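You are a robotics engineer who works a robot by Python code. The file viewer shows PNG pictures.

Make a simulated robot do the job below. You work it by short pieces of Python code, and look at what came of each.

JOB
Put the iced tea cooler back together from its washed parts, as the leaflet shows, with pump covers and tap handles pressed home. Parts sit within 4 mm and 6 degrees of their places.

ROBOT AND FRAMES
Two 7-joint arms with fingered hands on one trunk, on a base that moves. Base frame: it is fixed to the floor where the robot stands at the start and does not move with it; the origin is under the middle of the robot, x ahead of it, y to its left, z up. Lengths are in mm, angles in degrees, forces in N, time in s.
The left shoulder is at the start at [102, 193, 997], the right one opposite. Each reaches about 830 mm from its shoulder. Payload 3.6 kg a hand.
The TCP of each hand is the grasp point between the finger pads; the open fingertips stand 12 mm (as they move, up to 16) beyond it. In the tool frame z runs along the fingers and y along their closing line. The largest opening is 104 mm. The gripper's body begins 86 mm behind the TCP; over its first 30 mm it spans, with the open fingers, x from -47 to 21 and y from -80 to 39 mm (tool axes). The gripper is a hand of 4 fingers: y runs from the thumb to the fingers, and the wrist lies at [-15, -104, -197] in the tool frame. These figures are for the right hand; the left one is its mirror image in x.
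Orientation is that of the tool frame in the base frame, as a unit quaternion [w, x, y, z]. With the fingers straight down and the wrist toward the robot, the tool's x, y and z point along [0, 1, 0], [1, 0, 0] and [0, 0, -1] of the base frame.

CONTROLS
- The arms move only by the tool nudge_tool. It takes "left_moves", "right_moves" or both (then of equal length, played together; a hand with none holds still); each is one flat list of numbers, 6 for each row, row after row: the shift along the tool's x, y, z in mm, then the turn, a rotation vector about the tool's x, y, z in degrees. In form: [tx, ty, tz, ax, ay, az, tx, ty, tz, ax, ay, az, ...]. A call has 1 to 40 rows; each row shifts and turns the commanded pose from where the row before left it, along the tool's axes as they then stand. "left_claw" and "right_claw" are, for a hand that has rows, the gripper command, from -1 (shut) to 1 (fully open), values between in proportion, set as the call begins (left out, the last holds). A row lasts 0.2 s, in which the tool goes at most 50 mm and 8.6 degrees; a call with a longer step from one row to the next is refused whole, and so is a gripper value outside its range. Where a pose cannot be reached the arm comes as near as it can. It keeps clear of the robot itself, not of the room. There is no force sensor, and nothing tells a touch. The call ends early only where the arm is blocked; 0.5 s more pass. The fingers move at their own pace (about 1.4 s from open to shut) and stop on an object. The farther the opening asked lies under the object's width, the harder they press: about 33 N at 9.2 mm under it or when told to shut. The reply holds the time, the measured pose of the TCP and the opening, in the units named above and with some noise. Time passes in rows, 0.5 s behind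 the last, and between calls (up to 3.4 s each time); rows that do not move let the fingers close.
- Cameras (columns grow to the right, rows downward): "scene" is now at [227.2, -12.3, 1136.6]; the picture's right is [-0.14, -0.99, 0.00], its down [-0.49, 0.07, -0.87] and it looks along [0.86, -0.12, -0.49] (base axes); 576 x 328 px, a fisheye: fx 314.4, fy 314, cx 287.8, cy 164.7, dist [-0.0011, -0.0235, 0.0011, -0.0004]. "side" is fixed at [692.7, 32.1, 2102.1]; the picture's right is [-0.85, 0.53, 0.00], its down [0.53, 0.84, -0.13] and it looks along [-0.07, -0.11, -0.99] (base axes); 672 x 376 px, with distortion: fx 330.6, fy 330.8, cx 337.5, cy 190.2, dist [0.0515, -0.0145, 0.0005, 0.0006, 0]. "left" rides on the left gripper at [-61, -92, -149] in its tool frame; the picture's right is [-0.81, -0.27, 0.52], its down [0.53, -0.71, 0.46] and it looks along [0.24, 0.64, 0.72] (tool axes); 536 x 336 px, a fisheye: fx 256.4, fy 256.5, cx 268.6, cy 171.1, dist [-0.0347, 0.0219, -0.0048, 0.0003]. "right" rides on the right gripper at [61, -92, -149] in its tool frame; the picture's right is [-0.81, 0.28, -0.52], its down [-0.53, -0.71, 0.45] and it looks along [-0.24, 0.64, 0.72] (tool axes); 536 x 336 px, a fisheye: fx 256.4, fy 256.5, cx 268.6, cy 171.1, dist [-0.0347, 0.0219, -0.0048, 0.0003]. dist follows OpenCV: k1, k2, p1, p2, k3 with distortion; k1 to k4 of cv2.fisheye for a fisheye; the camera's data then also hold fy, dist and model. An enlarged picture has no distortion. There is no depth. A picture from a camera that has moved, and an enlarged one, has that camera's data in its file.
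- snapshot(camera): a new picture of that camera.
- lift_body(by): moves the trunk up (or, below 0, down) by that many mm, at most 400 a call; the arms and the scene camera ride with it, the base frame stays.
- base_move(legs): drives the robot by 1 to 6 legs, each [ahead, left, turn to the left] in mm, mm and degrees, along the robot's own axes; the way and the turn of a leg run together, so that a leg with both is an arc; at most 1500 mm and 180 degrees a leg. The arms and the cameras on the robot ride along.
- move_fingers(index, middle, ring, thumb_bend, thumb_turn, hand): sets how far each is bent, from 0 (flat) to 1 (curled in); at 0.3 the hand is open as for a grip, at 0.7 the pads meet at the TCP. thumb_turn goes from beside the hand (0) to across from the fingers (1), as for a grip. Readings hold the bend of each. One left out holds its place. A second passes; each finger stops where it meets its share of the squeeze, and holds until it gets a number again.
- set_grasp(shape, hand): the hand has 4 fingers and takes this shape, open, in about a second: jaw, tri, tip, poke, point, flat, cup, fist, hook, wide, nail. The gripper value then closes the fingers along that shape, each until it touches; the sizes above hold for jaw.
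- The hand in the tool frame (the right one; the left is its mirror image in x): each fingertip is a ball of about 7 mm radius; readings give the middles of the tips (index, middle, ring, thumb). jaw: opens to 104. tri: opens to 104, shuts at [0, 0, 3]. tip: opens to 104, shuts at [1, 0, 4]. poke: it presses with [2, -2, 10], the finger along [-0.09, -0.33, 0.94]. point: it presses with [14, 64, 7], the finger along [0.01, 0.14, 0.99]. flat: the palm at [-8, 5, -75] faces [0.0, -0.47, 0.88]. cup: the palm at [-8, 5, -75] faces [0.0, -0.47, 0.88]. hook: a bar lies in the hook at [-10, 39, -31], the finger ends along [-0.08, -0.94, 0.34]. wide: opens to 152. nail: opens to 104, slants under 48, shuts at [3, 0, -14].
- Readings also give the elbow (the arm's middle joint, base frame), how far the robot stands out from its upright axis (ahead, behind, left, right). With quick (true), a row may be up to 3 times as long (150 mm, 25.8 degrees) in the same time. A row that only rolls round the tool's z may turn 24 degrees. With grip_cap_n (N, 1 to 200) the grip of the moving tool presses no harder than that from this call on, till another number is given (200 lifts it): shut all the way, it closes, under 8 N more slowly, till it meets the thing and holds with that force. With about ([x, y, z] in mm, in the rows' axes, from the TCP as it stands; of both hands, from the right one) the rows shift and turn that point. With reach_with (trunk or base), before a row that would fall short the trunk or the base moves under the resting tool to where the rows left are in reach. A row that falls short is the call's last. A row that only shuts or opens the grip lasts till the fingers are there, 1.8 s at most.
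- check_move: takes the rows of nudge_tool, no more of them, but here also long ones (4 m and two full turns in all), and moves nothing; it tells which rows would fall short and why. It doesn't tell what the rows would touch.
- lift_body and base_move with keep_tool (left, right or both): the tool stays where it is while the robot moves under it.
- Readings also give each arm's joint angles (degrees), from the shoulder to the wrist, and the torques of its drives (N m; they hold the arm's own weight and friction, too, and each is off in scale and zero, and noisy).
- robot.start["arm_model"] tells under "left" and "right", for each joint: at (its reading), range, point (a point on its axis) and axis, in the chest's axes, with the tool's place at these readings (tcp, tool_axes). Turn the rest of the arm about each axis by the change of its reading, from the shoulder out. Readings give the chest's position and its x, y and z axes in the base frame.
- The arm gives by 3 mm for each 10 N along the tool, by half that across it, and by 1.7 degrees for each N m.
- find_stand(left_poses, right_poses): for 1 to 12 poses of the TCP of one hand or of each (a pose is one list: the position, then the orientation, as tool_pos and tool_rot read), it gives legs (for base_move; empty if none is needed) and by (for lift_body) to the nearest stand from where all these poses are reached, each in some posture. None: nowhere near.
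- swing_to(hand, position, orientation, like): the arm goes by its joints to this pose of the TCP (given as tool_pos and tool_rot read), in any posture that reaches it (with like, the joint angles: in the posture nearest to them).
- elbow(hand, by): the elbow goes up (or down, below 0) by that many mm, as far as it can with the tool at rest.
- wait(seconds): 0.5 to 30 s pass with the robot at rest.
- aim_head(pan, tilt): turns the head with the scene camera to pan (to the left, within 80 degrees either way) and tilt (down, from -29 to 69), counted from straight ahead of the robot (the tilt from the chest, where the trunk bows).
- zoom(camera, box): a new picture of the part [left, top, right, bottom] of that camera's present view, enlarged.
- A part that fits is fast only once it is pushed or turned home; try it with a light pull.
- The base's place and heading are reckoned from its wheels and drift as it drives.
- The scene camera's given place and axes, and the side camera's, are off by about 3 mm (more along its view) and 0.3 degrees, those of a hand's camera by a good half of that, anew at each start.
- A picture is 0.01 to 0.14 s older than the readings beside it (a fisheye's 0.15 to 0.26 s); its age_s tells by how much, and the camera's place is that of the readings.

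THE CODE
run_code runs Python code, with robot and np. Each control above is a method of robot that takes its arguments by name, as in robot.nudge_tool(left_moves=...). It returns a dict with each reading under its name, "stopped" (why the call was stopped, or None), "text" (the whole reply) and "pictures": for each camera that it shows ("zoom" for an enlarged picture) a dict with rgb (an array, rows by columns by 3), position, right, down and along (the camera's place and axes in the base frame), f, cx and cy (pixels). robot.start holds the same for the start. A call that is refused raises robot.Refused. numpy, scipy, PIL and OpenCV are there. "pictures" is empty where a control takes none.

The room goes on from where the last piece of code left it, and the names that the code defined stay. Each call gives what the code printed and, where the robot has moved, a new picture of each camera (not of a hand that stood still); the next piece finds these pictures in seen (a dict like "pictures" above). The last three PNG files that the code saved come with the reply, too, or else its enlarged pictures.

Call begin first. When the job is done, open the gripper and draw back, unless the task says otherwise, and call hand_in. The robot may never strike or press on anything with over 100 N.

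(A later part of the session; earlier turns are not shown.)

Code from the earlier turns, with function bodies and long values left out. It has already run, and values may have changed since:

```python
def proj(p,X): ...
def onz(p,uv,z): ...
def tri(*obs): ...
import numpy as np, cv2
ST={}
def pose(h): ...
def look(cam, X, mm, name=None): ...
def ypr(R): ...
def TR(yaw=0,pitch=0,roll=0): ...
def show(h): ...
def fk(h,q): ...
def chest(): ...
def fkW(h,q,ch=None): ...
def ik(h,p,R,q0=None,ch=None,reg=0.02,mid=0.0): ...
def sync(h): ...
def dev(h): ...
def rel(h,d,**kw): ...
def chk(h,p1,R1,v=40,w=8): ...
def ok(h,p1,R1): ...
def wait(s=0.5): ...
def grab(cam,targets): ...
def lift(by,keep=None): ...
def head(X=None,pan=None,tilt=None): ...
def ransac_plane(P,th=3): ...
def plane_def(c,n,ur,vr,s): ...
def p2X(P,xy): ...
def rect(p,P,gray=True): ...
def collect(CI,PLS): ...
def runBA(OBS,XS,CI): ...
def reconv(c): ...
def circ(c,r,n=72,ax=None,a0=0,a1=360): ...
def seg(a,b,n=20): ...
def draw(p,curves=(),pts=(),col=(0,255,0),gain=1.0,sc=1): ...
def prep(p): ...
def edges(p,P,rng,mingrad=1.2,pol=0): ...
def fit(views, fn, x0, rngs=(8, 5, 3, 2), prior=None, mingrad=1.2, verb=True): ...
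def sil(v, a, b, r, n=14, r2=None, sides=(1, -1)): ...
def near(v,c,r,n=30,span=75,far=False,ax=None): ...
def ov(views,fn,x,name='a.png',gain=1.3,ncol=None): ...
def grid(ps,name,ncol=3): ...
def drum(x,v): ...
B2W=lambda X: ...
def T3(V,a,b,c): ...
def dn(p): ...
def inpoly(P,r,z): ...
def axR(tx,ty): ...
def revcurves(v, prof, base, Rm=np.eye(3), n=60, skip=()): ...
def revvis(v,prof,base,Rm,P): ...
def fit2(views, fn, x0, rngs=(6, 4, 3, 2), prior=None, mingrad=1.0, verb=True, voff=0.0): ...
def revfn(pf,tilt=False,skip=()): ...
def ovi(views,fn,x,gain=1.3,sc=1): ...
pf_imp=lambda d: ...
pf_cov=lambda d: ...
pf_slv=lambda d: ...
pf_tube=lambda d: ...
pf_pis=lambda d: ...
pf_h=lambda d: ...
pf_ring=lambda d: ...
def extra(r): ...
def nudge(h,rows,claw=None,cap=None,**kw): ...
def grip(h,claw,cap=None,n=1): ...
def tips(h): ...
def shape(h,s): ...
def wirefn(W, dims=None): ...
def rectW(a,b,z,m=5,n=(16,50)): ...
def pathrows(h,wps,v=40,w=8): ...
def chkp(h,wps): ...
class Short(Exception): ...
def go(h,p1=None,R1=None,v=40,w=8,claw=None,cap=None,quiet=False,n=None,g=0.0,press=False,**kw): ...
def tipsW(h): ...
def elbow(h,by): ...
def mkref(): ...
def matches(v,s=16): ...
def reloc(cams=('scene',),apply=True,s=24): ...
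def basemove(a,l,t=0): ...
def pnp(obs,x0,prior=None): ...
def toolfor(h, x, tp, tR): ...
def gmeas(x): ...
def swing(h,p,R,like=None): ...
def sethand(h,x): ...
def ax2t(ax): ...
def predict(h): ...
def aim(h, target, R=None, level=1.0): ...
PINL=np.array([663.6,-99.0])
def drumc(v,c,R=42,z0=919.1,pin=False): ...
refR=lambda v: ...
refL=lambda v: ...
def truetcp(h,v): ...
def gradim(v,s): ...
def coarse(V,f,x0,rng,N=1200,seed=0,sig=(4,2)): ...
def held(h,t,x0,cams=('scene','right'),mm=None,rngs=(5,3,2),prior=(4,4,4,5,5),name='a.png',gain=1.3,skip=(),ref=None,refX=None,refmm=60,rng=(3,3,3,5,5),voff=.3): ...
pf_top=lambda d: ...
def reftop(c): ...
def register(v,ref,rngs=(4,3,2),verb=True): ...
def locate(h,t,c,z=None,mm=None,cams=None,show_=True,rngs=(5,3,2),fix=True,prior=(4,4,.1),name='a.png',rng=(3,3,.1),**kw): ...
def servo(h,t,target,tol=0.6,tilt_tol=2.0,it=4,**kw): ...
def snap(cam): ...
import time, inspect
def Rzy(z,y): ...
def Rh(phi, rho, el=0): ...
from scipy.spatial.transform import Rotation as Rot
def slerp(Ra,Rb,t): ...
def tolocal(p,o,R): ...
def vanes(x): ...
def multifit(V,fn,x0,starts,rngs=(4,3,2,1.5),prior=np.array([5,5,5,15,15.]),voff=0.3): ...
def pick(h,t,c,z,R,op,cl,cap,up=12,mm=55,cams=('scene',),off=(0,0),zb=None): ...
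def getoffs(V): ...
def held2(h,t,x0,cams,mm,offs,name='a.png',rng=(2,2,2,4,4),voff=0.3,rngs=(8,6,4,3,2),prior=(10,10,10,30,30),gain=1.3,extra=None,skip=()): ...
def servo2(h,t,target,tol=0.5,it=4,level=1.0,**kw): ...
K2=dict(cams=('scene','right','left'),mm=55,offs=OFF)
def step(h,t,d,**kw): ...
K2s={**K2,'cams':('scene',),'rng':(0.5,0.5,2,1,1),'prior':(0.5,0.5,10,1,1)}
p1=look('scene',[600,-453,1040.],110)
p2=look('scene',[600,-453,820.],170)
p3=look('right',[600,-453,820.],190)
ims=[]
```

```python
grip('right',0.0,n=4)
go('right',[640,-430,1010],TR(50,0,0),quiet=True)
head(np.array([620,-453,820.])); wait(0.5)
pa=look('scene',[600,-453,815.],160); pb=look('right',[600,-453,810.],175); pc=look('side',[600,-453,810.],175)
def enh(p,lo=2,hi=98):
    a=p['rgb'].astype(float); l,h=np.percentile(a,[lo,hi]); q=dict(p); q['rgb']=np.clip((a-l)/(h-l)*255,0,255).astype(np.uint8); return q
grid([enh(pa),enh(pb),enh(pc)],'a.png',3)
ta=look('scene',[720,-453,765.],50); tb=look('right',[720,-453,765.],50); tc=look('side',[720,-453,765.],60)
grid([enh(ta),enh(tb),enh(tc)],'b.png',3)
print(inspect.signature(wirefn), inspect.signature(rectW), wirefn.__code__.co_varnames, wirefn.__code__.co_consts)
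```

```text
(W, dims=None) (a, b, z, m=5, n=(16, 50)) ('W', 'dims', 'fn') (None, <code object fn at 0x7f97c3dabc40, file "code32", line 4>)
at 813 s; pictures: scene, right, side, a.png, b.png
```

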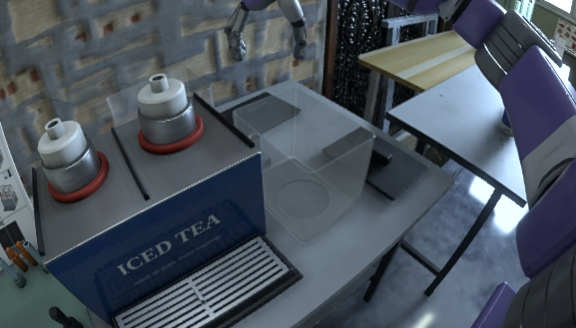

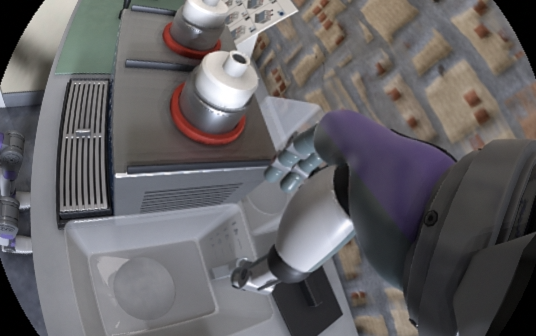

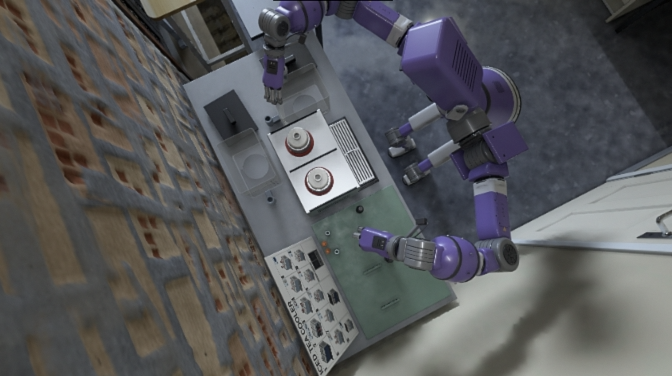

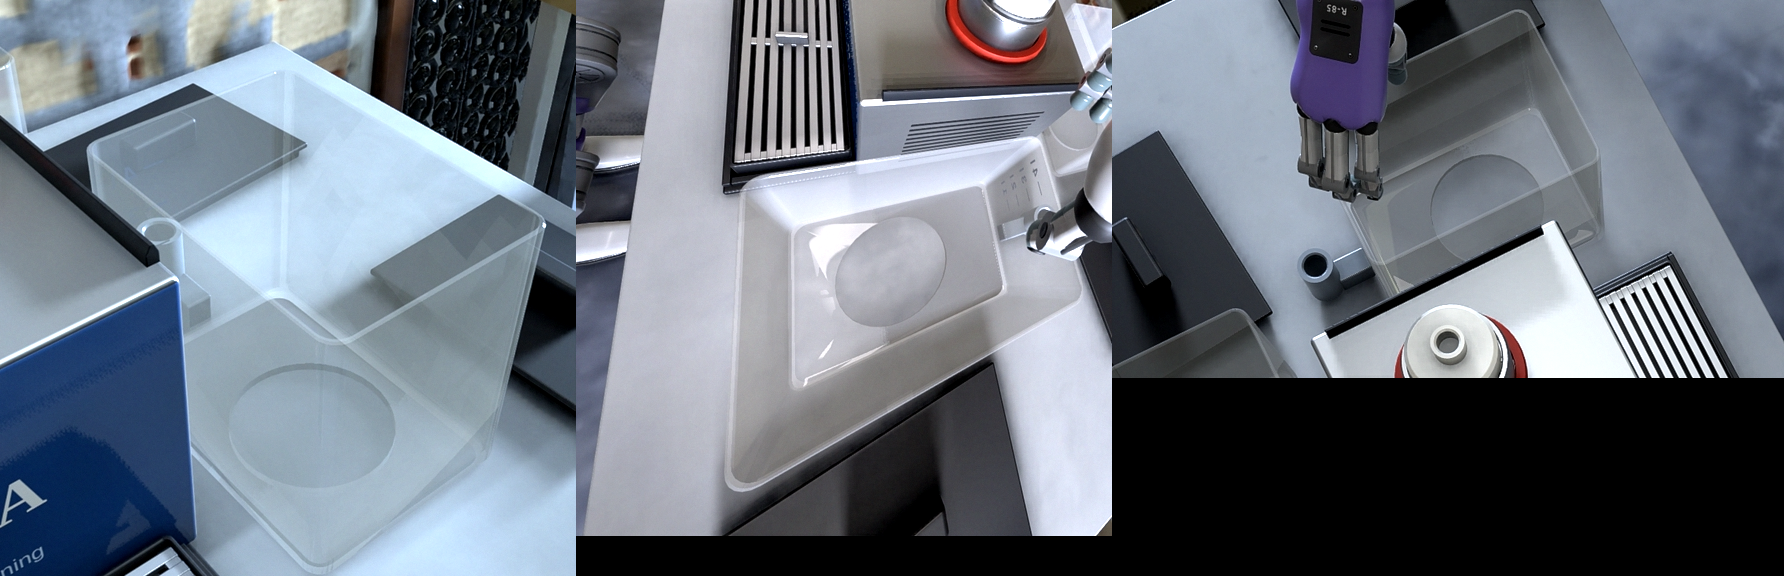

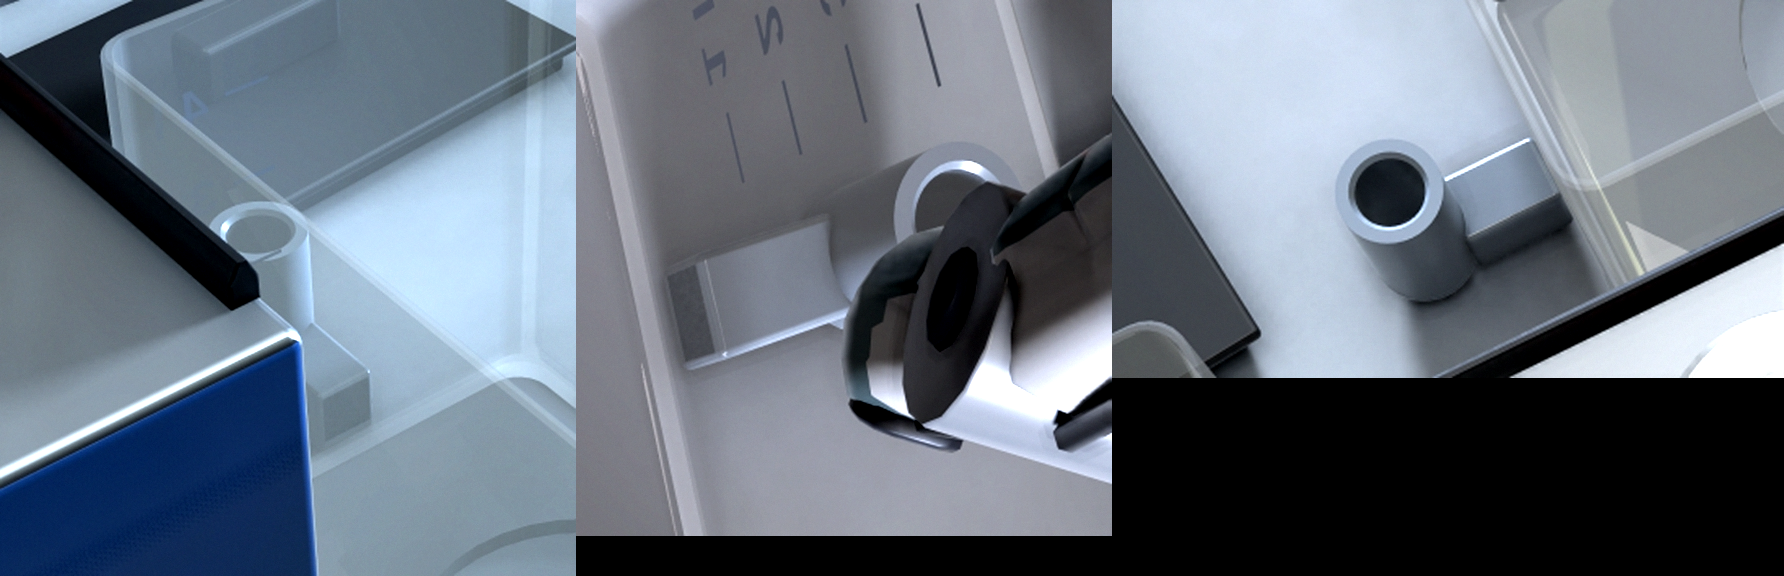

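```python
import cv2
from scipy.optimize import least_squares
from scipy.ndimage import map_coordinates, gaussian_filter
def circ(c,r,n=48,a0=0,a1=360):
    a=np.radians(np.linspace(a0,a1,n,endpoint=(a1-a0<360))); return np.array(c)+np.c_[r*np.cos(a),r*np.sin(a),0*a]
def seg(a,b,n): return np.linspace(np.array(a,float),np.array(b,float),n)
def rrect(x0,x1,hw,z,r,n=22):
    return [seg([x0+r,hw,z],[x1-r,hw,z],n),seg([x0+r,-hw,z],[x1-r,-hw,z],n),seg([x0,-hw+r,z],[x0,hw-r,z],n*3//4),seg([x1,-hw+r,z],[x1,hw-r,z],n*3//4)]
BD=dict(xb=-87,xf=117,hw=74,H=175,t=3,rh=52.5,fl=4,tx=164,tz=59,tro=15,tri=11.8)
def bowlW(D,parts=('rim','hole','tap','bot','edge')):
    W=[]
    if 'rim' in parts: W+=rrect(D['xb'],D['xf'],D['hw'],D['H'],12)+rrect(D['xb']+D['t'],D['xf']-D['t'],D['hw']-D['t'],D['H'],10)
    if 'hole' in parts: W+=[circ([0,0,D['fl']],D['rh'],70)]
    if 'tap' in parts: W+=[circ([D['tx'],0,D['tz']],D['tro'],36),circ([D['tx'],0,D['tz']],D['tri'],36)]
    if 'bot' in parts: W+=rrect(D['xb'],D['xf'],D['hw'],0,12,14)
    return W
def Rpose(x): return Rot.from_rotvec(np.radians([x[3],x[4],0])).as_matrix()@Rot.from_euler('z',x[5],degrees=True).as_matrix()
def place(W,x):
    R=Rpose(x); return [w@R.T+np.array(x[:3]) for w in W]
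def gradim(p,s=1.0):
    if '_g' not in p:
        a=np.log(p['rgb'].astype(float)+12)
        p['_g']=[(gaussian_filter(a[...,k],s,order=(0,1)),gaussian_filter(a[...,k],s,order=(1,0))) for k in range(3)]
    return p['_g']
def efit(V,cf,x0,sig,rngs=(5,3,2,1.5),ming=0.004,verb=True,voff=0.3):
    x0=np.array(x0,float); sig=np.array(sig,float); n=len(x0); z=np.r_[x0,np.zeros(3*len(V))]
    for rg in rngs:
        M=[]
        for i,p in enumerate(V):
            C=cf(z[:n]); off=z[n+3*i:n+3*i+3]
            uv=[np.array(proj(p,c+off)).reshape(-1,2) for c in C]
            T=np.vstack([np.gradient(u,axis=0) for u in uv]); U=np.vstack(uv)
            N=np.c_[-T[:,1],T[:,0]]; N/=np.linalg.norm(N,axis=1,keepdims=True)+1e-9
            ss=np.arange(-rg,rg+0.01,0.25); P=U[:,None,:]+ss[None,:,None]*N[:,None,:]
            g=0
            for gx,gy in gradim(p):
                g=g+(map_coordinates(gx,[P[...,1],P[...,0]],order=1)*N[:,0:1]+map_coordinates(gy,[P[...,1],P[...,0]],order=1)*N[:,1:2])**2
            g=np.sqrt(g/3)
            pk=np.zeros_like(g,bool); pk[:,1:-1]=(g[:,1:-1]>=g[:,:-2])&(g[:,1:-1]>g[:,2:])
            sc=np.where(pk,np.sqrt(g)*np.exp(-0.5*(ss/(0.7*rg))**2),0); k=sc.argmax(1); idx=np.arange(len(k))
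            h,w=p['rgb'].shape[:2]
            ok=(sc[idx,k]>0)&(g[idx,k]>ming)&(U[:,0]>3)&(U[:,0]<w-4)&(U[:,1]>3)&(U[:,1]<h-4)
            M.append((ok,P[idx,k],N))
        def res(z):
            C=np.vstack(cf(z[:n])); r=[]
            for i,p in enumerate(V):
                ok,Q,N=M[i]
                U=np.array(proj(p,C[ok]+z[n+3*i:n+3*i+3])).reshape(-1,2)
                d=((U-Q[ok])*N[ok]).sum(1); s=max(0.5,rg/4)
                r.append(np.sign(d)*np.sqrt(np.log1p((d/s)**2)))
            return np.concatenate(r+[(z[:n]-x0)/sig,z[n:]/voff*2])
        z=least_squares(res,z,max_nfev=25,x_scale=np.r_[np.minimum(sig,1),np.ones(3*len(V))]).x
    cnt=[]
    C=np.vstack(cf(z[:n]))
    for i,p in enumerate(V):
        ok,Q,N=M[i]; U=np.array(proj(p,C+z[n+3*i:n+3*i+3])).reshape(-1,2); d=np.abs(((U-Q)*N).sum(1)); cnt.append(int((ok&(d<0.7)).sum()))
    if verb: print('efit',z[:n].round(2),cnt,'/',len(C),z[n:].round(1))
    efit.cnt=cnt; efit.off=z[n:].reshape(-1,3)
    return z[:n]
keys=list(BD)
def cfB(x): return place(bowlW(dict(zip(keys,x[6:]))),x[:6])
x0=np.r_[569,-453.4,722.5,0,0,0,[BD[k] for k in keys]]
V=[pa,pb,pc]
xs=efit(V+[ta,tb,tc],cfB,x0,[3,3,0.3,0.05,0.05,2]+[3]*len(keys),rngs=(6,4,3,2,1.5))
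print(dict(zip(keys,xs[6:].round(1))))
grid([draw(enh(p),curves=cfB(xs)) for p in V],'a.png',3)
grid([draw(enh(p),curves=cfB(xs)) for p in [ta,tb,tc]],'b.png',3)
```

```text
efit [ 571.06 -453.98  722.58   -0.01    0.06    0.22  -89.14  114.67   73.97  175.      3.06   52.83    3.27  163.55   58.39   15.56   11.04] [220, 154, 179, 82, 24, 62] / 342 [ 0.   0.3 -0.2  0.   0.2  0.3  0.3 -0.4  0.1  0.1  0.3 -0.2 -0.1 -0.2 -0.1 -0.2 -0.2  0.1]
{'xb': np.float64(-89.1), 'xf': np.float64(114.7), 'hw': np.float64(74.0), 'H': np.float64(175.0), 't': np.float64(3.1), 'rh': np.float64(52.8), 'fl': np.float64(3.3), 'tx': np.float64(163.6), 'tz': np.float64(58.4), 'tro': np.float64(15.6), 'tri': np.float64(11.0)}
at 813 s; pictures: a.png, b.png
```

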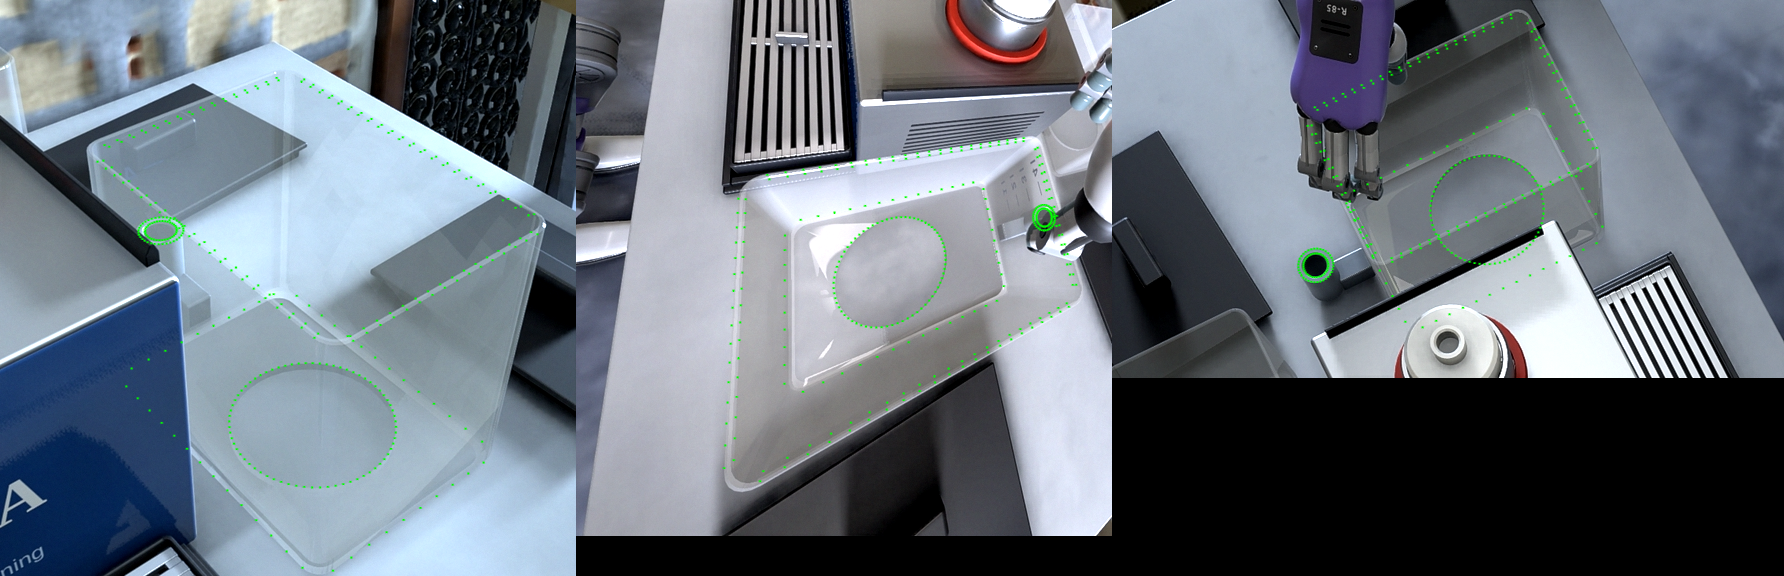

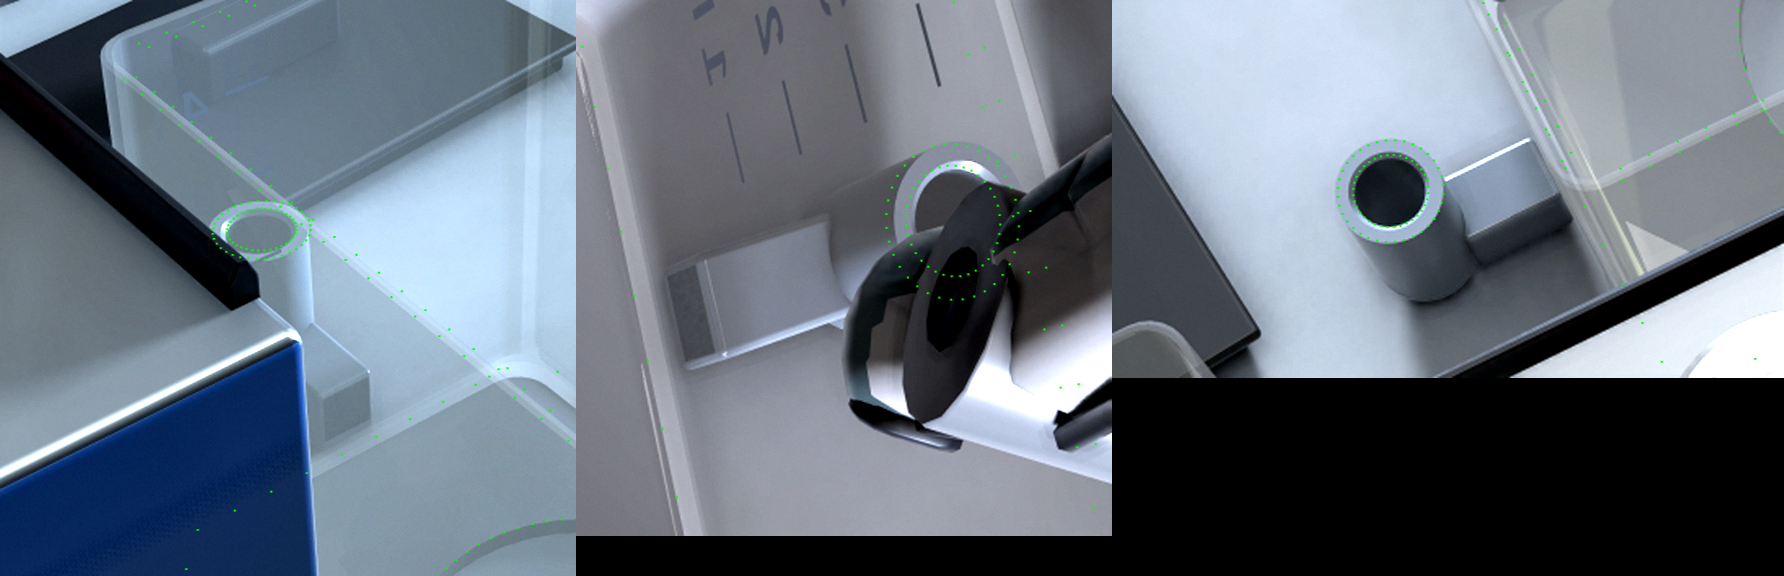

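```python
BD.update(xb=-89.5,xf=120.5,fl=4,tx=163.6,tz=58.4,tro=15.3,tri=12,rh=52.8)
x0=np.r_[571,-454,722.5,0,0,0.2,[BD[k] for k in keys]]
xs=efit(V+[ta,tb,tc],cfB,x0,[2,2,0.3,0.05,0.05,1]+[1.5]*len(keys),rngs=(4,3,2,1.5))
print(dict(zip(keys,xs[6:].round(1))))
grid([draw(enh(p),curves=cfB(xs)) for p in V],'a.png',3)
grid([draw(enh(p),curves=cfB(xs)) for p in [ta,tb,tc]],'b.png',3)
```

```text
efit [ 571.1  -453.86  721.77   -0.09    0.11    0.22  -90.02  121.03   73.9   176.55    3.06   52.88    4.22  164.29   59.07   15.94   11.96] [243, 168, 184, 116, 26, 102] / 342 [ 0.1  0.4 -0.2  0.7 -0.1 -0.1 -0.3 -0.5  0.3 -0.   0.5 -0.2 -0.1 -0.  -0.1 -0.3 -0.3  0.1]
{'xb': np.float64(-90.0), 'xf': np.float64(121.0), 'hw': np.float64(73.9), 'H': np.float64(176.5), 't': np.float64(3.1), 'rh': np.float64(52.9), 'fl': np.float64(4.2), 'tx': np.float64(164.3), 'tz': np.float64(59.1), 'tro': np.float64(15.9), 'tri': np.float64(12.0)}
at 813 s; pictures: a.png, b.png
```

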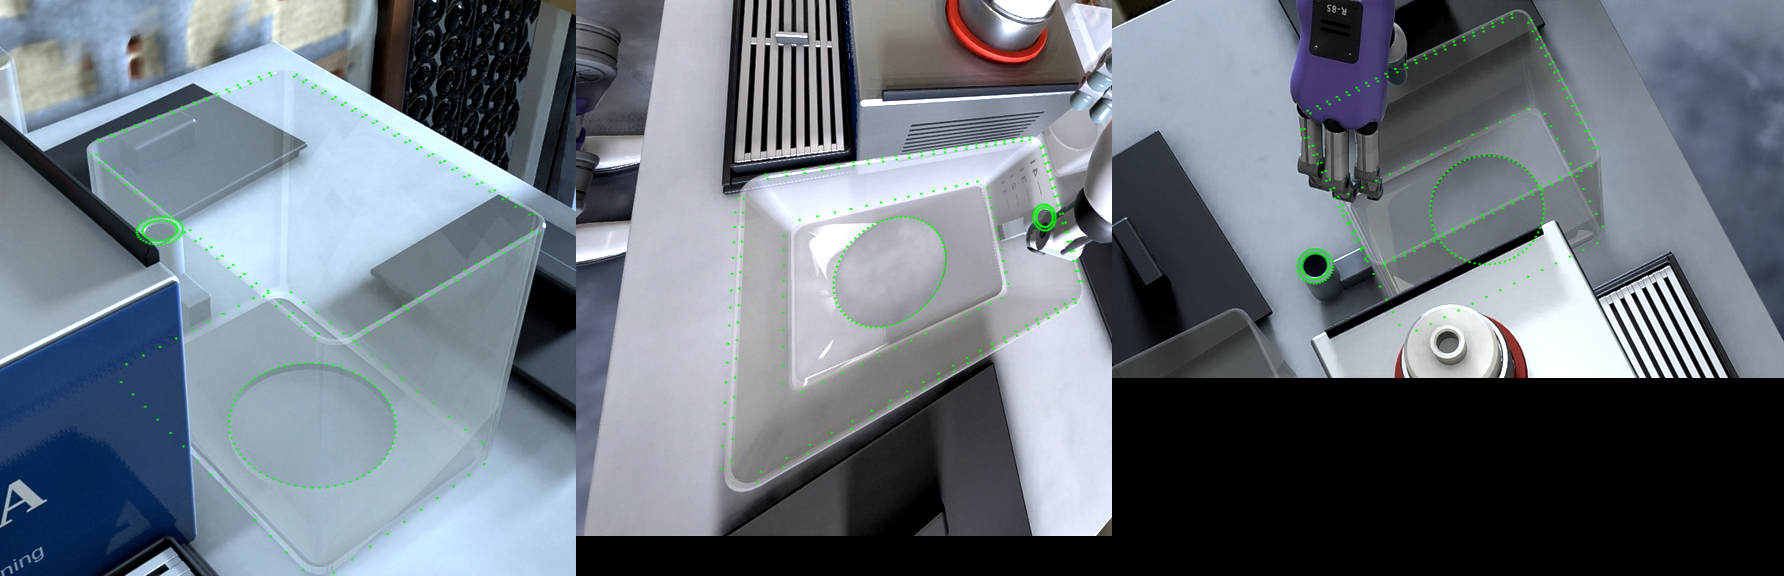

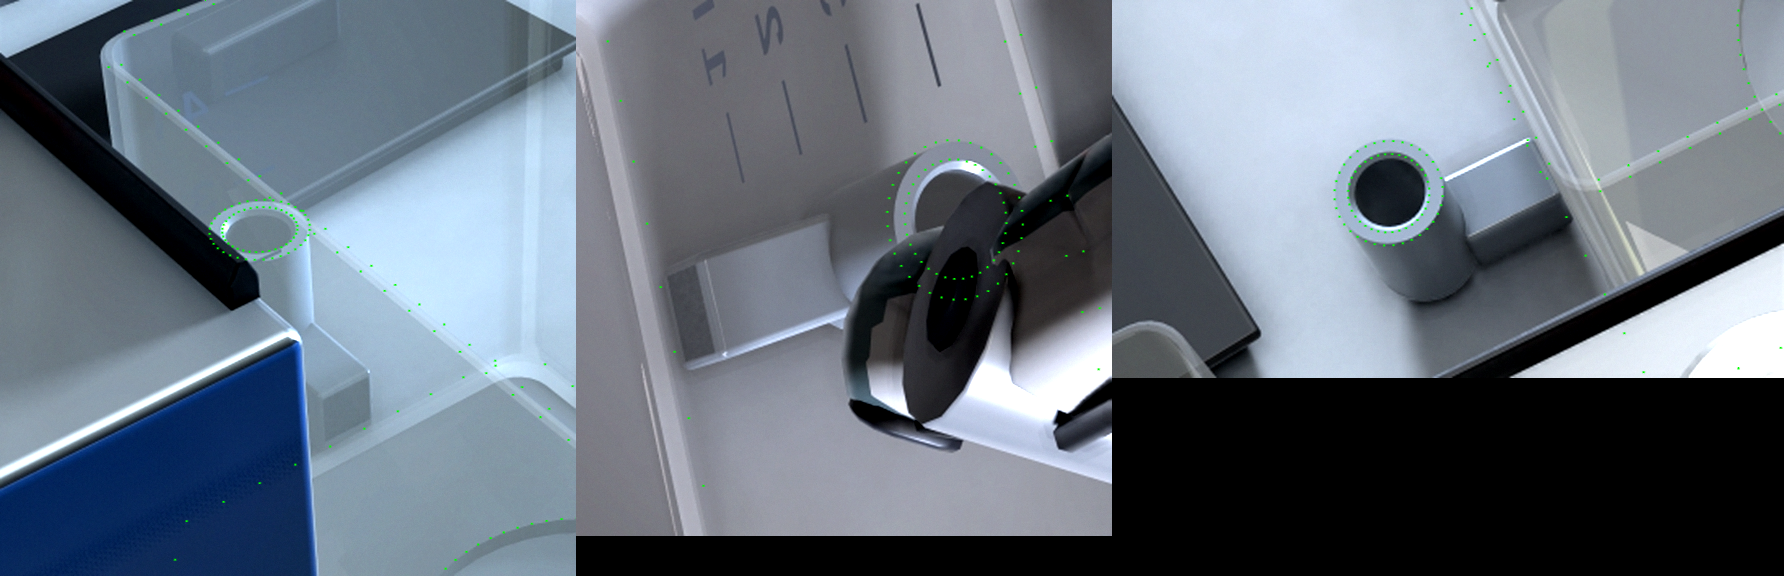

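```python
BD.update(xb=-90,xf=120,hw=74,H=176,t=3,rh=52.8,fl=4,tx=164,tz=59,tro=15.6,tri=12)
BA=np.array([571.1,-453.9,722.2,0,0,0.22])
Rg=TR(-90+0.22,0,0)
wps=[(np.array([600,-453,1000.]),TR(-20,0,0)),(np.array([600,-453,990.]),Rg),(np.array([600,-453.8,865.]),Rg)]
print(chkp('right',wps))
q=np.array(ST['right_joint angles'])
for p,R in wps:
    q,e,f=ik('right',p,R,q); pts=fkW('right',q)[2]; print(q.round(),round(e,1),pts[3].round(),pts[5].round())
print(chest(), ST['trunk travel left (down, up)'])
```

```text
every row is in reach
[132.  73. -74. 113.  69. -91.  57.] 0.0 [ 280. -593. 1093.] [ 497. -431. 1197.]
[ 157.   50. -114.   98.   81. -114.  127.] 0.0 [ 356. -526. 1178.] [ 585. -349. 1187.]
[ 144.   52. -118.  102.   74. -103.  136.] 0.0 [ 370. -531. 1130.] [ 585. -349. 1062.]
(array([ 147.15, -109.88, 1081.8 ]), array([[ 0.83, -0.  ,  0.56],
       [ 0.  ,  1.  ,  0.  ],
       [-0.56,  0.  ,  0.83]])) [-297.0, 239.0]
at 813 s; pictures: scene, side
```

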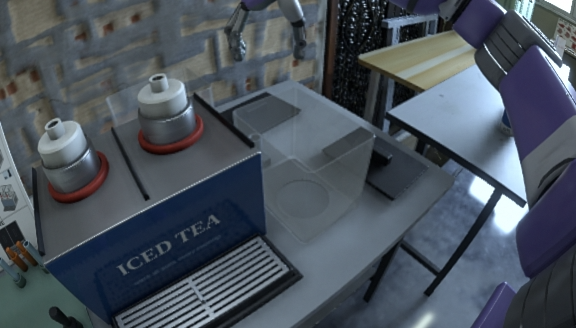

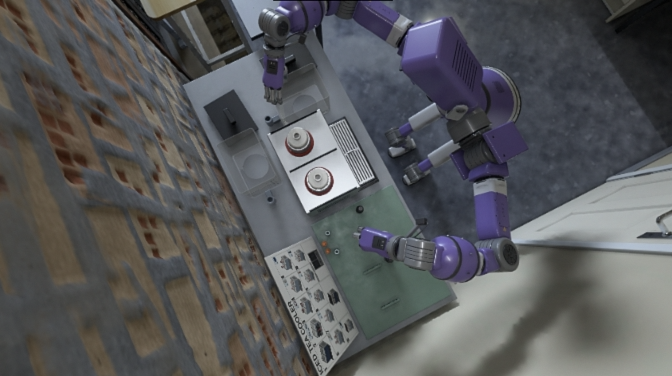

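```python
lift(150,'both')
print(chest(), ST['trunk travel left (down, up)']); show('left'); show('right')
sync('left'); sync('right')
wps=[(np.array([600,-453,990.]),TR(-20,0,0)),(np.array([600,-453.8,940.]),Rg),(np.array([600,-453.8,865.]),Rg)]
t=chkp('right',wps); print(t)
if 'every row' in t:
    grip('right',0.2)
    for p,R in wps[:2]: go('right',p,R,g=0.5)
head(np.array([600,-453,850.])); wait(0.5)
WB=bowlW(BD)
def fitbowl(x0,cams=('scene','right','side'),sig=(3,3,0.5,0.1,0.1,2),rngs=(5,3,2,1.5),name='a.png',mm=170,parts=None,offs={},voff=0.5,extra=()):
    x0=np.array(x0,float); W=WB if parts is None else bowlW(BD,parts)
    c=Rpose(x0)@np.array([30,0,88.])+x0[:3]
    V=[]
    for cn in cams:
        p=dict(look(cn,c,mm)); p['position']=np.array(p['position'])+offs.get(cn,0); V.append(p)
    V+=list(extra)
    x=efit(V,lambda x:place(W,x),x0,sig,rngs=rngs,voff=voff)
    grid([draw(enh(p,1,99),curves=place(W,x)) for p in V],name,3)
    return x,V
xb,V=fitbowl(BA)
```

```text
resync left (array([-0.45, -1.54,  2.2 ]), array([-0.32,  0.35, -0.18]))
chest [ 117.   -108.91 1222.3 ] [-447.0, 89.0]
(array([ 117.  , -108.91, 1222.3 ]), array([[ 0.91, -0.  ,  0.41],
       [ 0.  ,  1.  ,  0.  ],
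       [-0.41,  0.  ,  0.91]])) [-447.0, 89.0]
left p [ 599.6  148.5 1082.2] ypr [-40.18   0.07  -0.47] w 37.8 elb [ 277.  362. 1239.] q [124, 68, -91, 101, 100, -61, -8]
right p [ 640.3 -429.6 1011.8] ypr [50.24  0.32 -0.13] w 75.2 elb [ 301. -570. 1205.] q [110, 64, -86, 80, 111, -61, -40]
every row is in reach
right p [ 597.9 -453.2  991.1] ypr [-20.21  -0.32   0.07] w 91.1 elb [ 256. -591. 1209.] q [110, 73, -92, 112, 53, -69, 68]
   dev [-2.1 -0.2  1.1] [-0.04 -0.32 -0.21]
right p [ 599.9 -454.2  940. ] ypr [-89.84   0.11  -0.01] w 91.1 elb [ 356. -524. 1179.] q [104, 50, -90, 92, 56, -107, 130]
   dev [-0.1 -0.4  0. ] [ 0.11  0.01 -0.06]
efit [ 570.35 -453.34  722.58   -0.09    0.08    0.38] [213, 200, 167] / 342 [ 0.3  0.2  0.  -0.4  0.7 -0.2  0.1 -0.9  0.3]
at 823 s; pictures: scene, right, side, a.png
```

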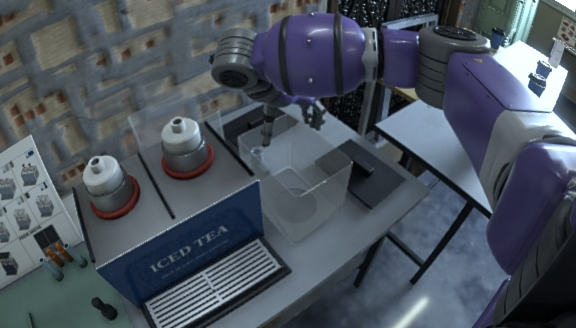

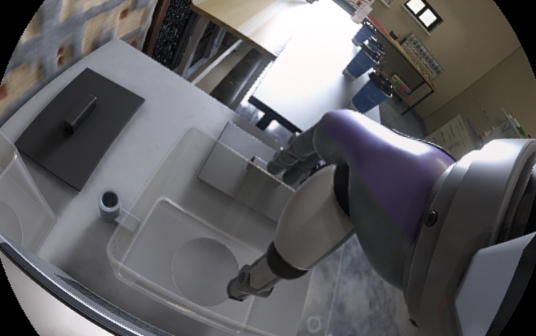

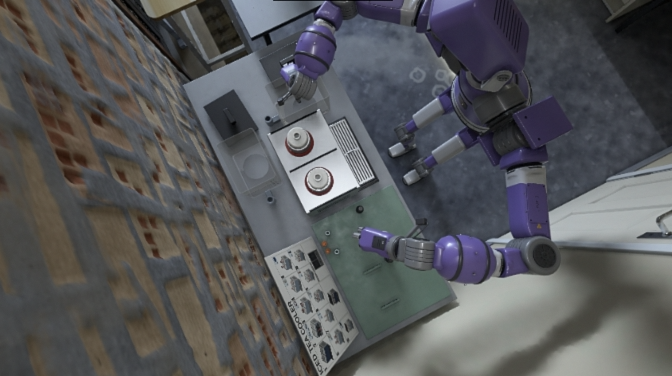

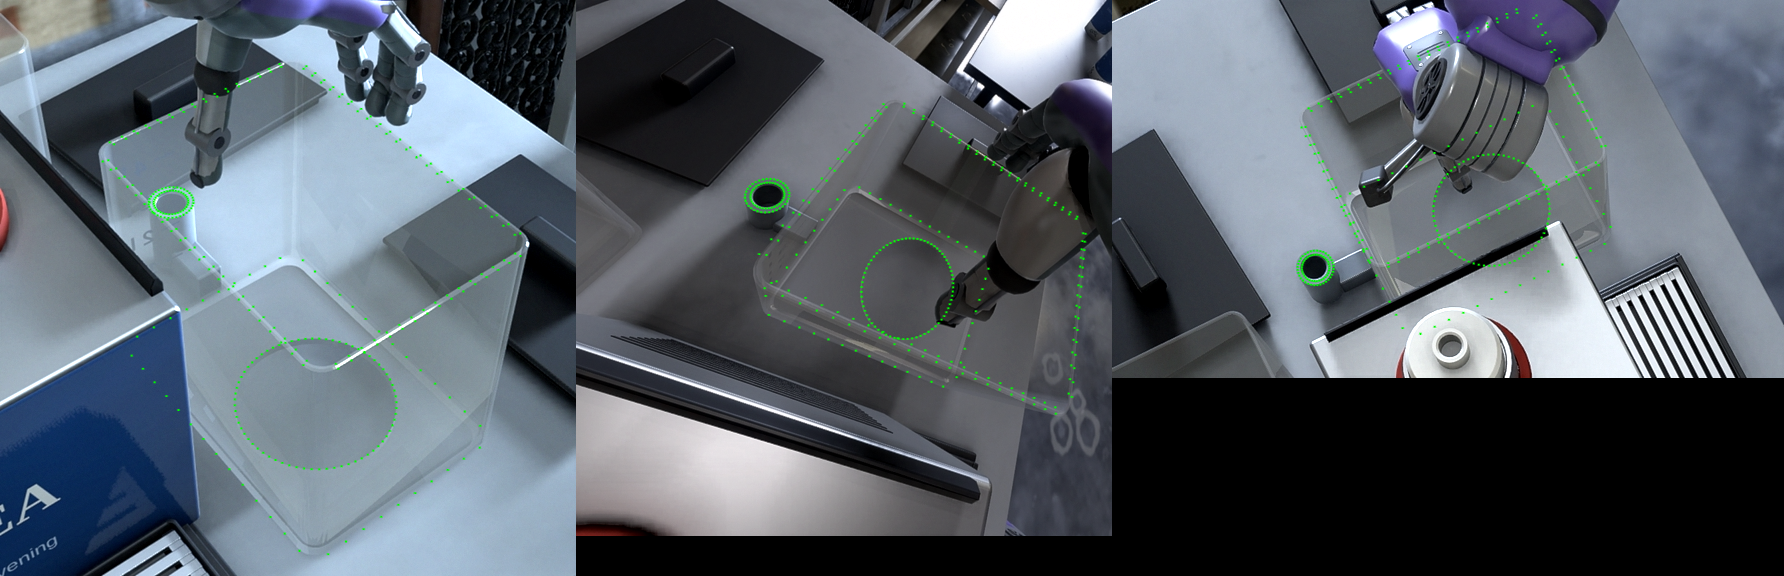

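```python
go('right',[597,-453.5,868],Rg,v=12,g=0.5)
tq0=np.array(ST['right_joint torques'])
for cl in (0.42,0.56,0.66):
    grip('right',cl,cap=30,n=4)
    print(cl,ST['right_gripper_width'],tips('right').round(1).tolist(),ST['right_bend'])
wait(0.5)
xb0,V=fitbowl(xb,name='b.png')
rel('right',[0,0,8],v=2,press=True)
wait(0.7)
xb1,V=fitbowl(xb0+[0,0,5,0,0,0],sig=(3,3,4,2,2,2))
print(np.array(ST['right_joint torques'])-tq0)
```

```text
right p [ 595.6 -453.3  867.2] ypr [-89.61  -0.11   0.01] w 91.1 elb [ 358. -512. 1152.] q [97, 47, -93, 87, 52, -100, 133]
   dev [-1.4  0.2 -0.8] [-0.11 -0.01  0.17]
0.42 105.3 [[5.7, 59.8, 1.9], [-11.4, 59.5, 3.2], [-27.6, 62.2, -1.3], [0.0, -61.6, 2.0]] [0.29, 0.29, 0.29, 0.29, 0.97]
0.56 116.6 [[6.9, 62.2, 0.2], [-11.4, 62.4, 1.3], [-26.6, 67.0, -5.1], [-0.2, -59.2, 1.6]] [0.3, 0.28, 0.26, 0.2, 0.97]
0.66 125.3 [[5.8, 68.1, -2.9], [-10.6, 63.0, -0.7], [-26.9, 70.3, -5.8], [0.0, -58.3, -0.4]] [0.26, 0.28, 0.23, 0.17, 1.0]
efit [ 569.51 -453.95  722.56   -0.2     0.1     0.5 ] [83, 101, 93] / 342 [-0.  -0.  -0.1  0.  -0.1  0.2 -0.   0.1 -0.1]
right p [ 597.3 -453.7  874. ] ypr [-89.61  -0.1    0.23] w 111.5 elb [ 355. -515. 1150.] q [97, 48, -93, 88, 52, -100, 133]
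   dev [ 1.  -0.3 -1.6] [-0.05 -0.23  0.08]
efit [ 569.56 -454.32  727.41   -0.44   -0.19    0.91] [86, 84, 86] / 342 [ 0.   0.   0.1  0.  -0.3 -0.  -0.1  0.3 -0.1]
[ 1.85 -0.6   1.02  0.21 -0.22 -0.27 -0.02]
at 832 s; pictures: scene, right, side, b.png, a.png
```

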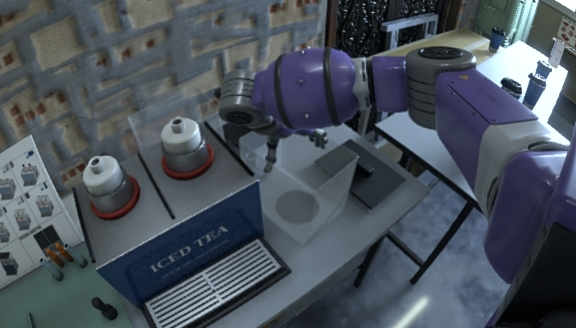

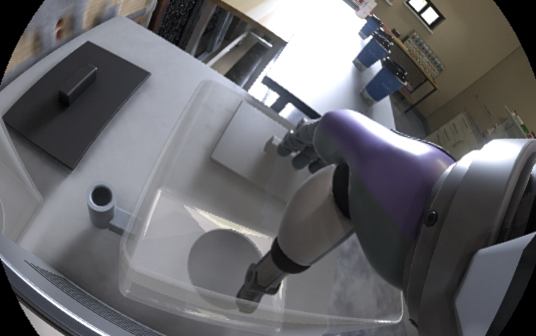

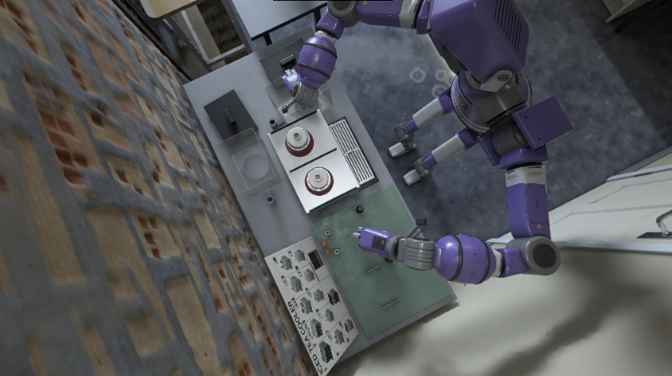

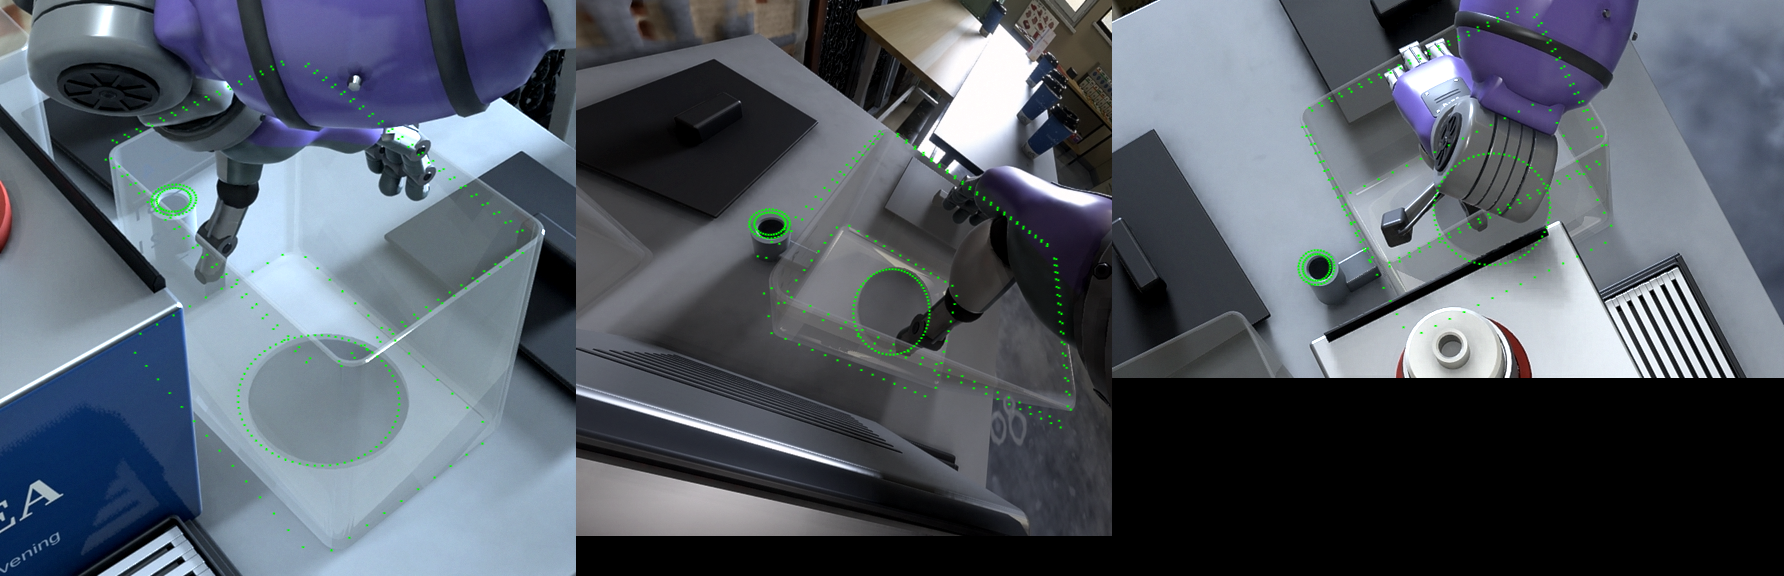

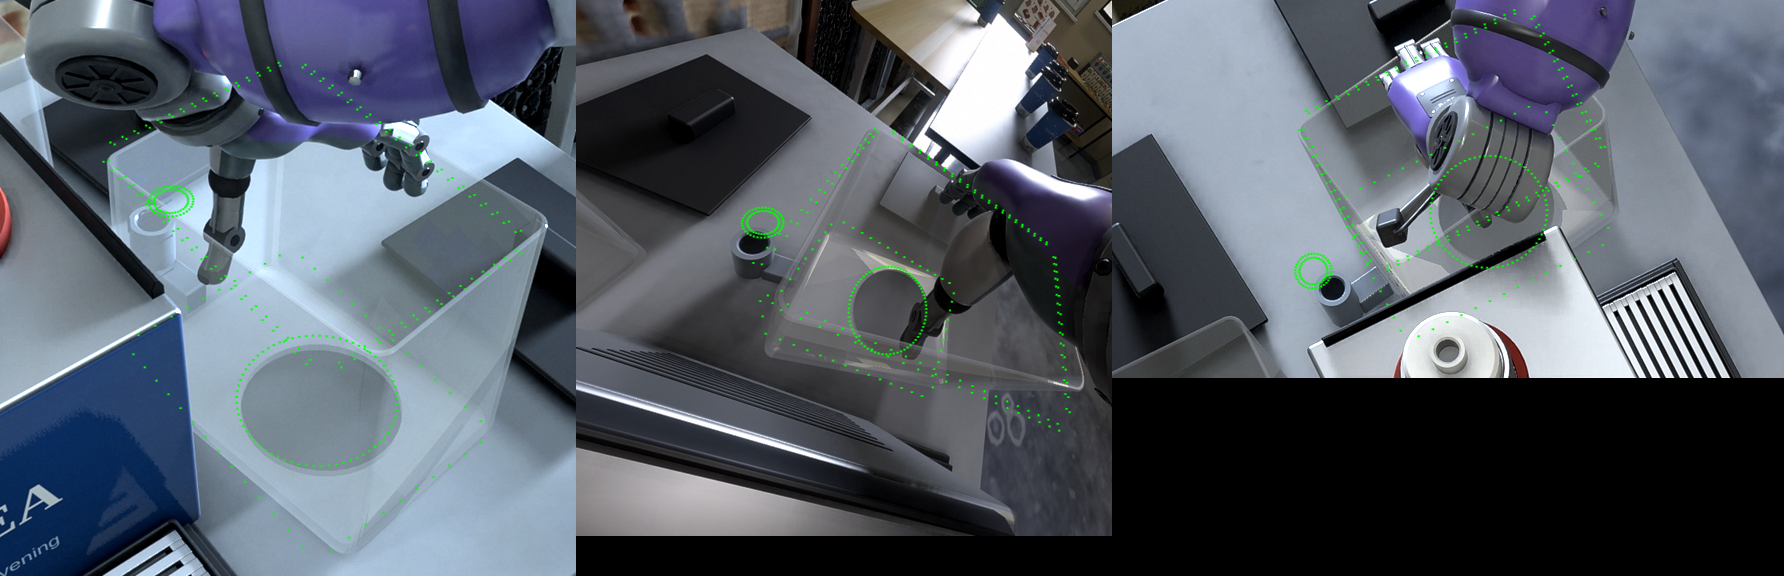

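```python
def bestfit(V,W,x0,starts,sig,rngs=(6,4,3,2,1.5),voff=0.5):
    out=[]
    for d in starts:
        x=efit(V,lambda x:place(W,x),np.array(x0)+d,sig,rngs=rngs,verb=False,voff=voff); out.append((sum(efit.cnt),efit.cnt,x))
    out.sort(key=lambda r:-r[0])
    for o in out[:3]: print(o[0],o[1],o[2].round(1))
    return out[0][2]
# tap and hole by triangulation
tap=tri([(V[0],(152,222)),(V[1],(754-576,250)),(V[2],(1332-1112,287))]) if False else None
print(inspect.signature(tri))
print(onz(V[2],(1332-1112,287),785), onz(V[1],(754-576,249),785), onz(V[0],(152,222),785))
print(onz(V[0],(321,409),730))
print(tips('right').round(1).tolist(),ST['right_bend'],ST['right_gripper_width'])
```

```text
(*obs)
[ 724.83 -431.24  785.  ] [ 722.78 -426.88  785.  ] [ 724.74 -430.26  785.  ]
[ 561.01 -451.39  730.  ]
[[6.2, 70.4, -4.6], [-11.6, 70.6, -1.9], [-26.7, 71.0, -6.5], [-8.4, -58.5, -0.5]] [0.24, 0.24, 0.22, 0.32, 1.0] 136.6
at 832 s; pictures: none, as the robot has not moved
```

```python
xb1=bestfit(V,WB,[561.5,-451.5,725,0,0,7.5],[np.array([0,0,dz,a,b,0]) for dz in (0,3) for a,b in ((0,0),(0,-2),(-2,0),(2,0))],(3,3,4,2,2,2))
grid([draw(enh(p,1,99),curves=place(WB,xb1)) for p in V],'b.png',3)
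rel('right',[0,0,-7],v=2,press=True)
grip('right',0.15,n=5)
wait(0.5)
print(tips('right').round(1).tolist(),ST['right_bend'],ST['right_gripper_width'])
xb2,V=fitbowl([xb1[0],xb1[1],722.4,0,0,xb1[5]],rngs=(10,7,5,3,2,1.5))
```

```text
397 [141, 152, 104] [ 563.4 -452.6  726.9    1.6   -0.2    8.4]
360 [130, 124, 106] [ 563.1 -452.8  726.6    1.6   -0.2    8.1]
344 [143, 96, 105] [ 561.6 -450.7  729.2    0.2    0.3    7.4]
right p [ 597.8 -454.1  870.3] ypr [-89.84  -1.14   0.17] w 113.5 elb [ 357. -510. 1149.] q [97, 47, -93, 88, 51, -101, 134]
   dev [ 1.5 -0.7  1.7] [-1.08 -0.17 -0.14]
[[6.4, 49.6, 4.3], [-11.2, 49.7, 4.6], [-26.4, 52.1, -0.3], [0.0, -51.2, 3.0]] [0.36, 0.37, 0.36, 0.36, 0.98] 88.4
efit [ 560.58 -454.73  722.54   -0.17   -0.01   10.21] [84, 86, 89] / 342 [-0.   0.1 -0.1 -0.4  0.2  0.2  0.4 -0.3 -0. ]
at 835 s; pictures: scene, right, side, b.png, a.png
```

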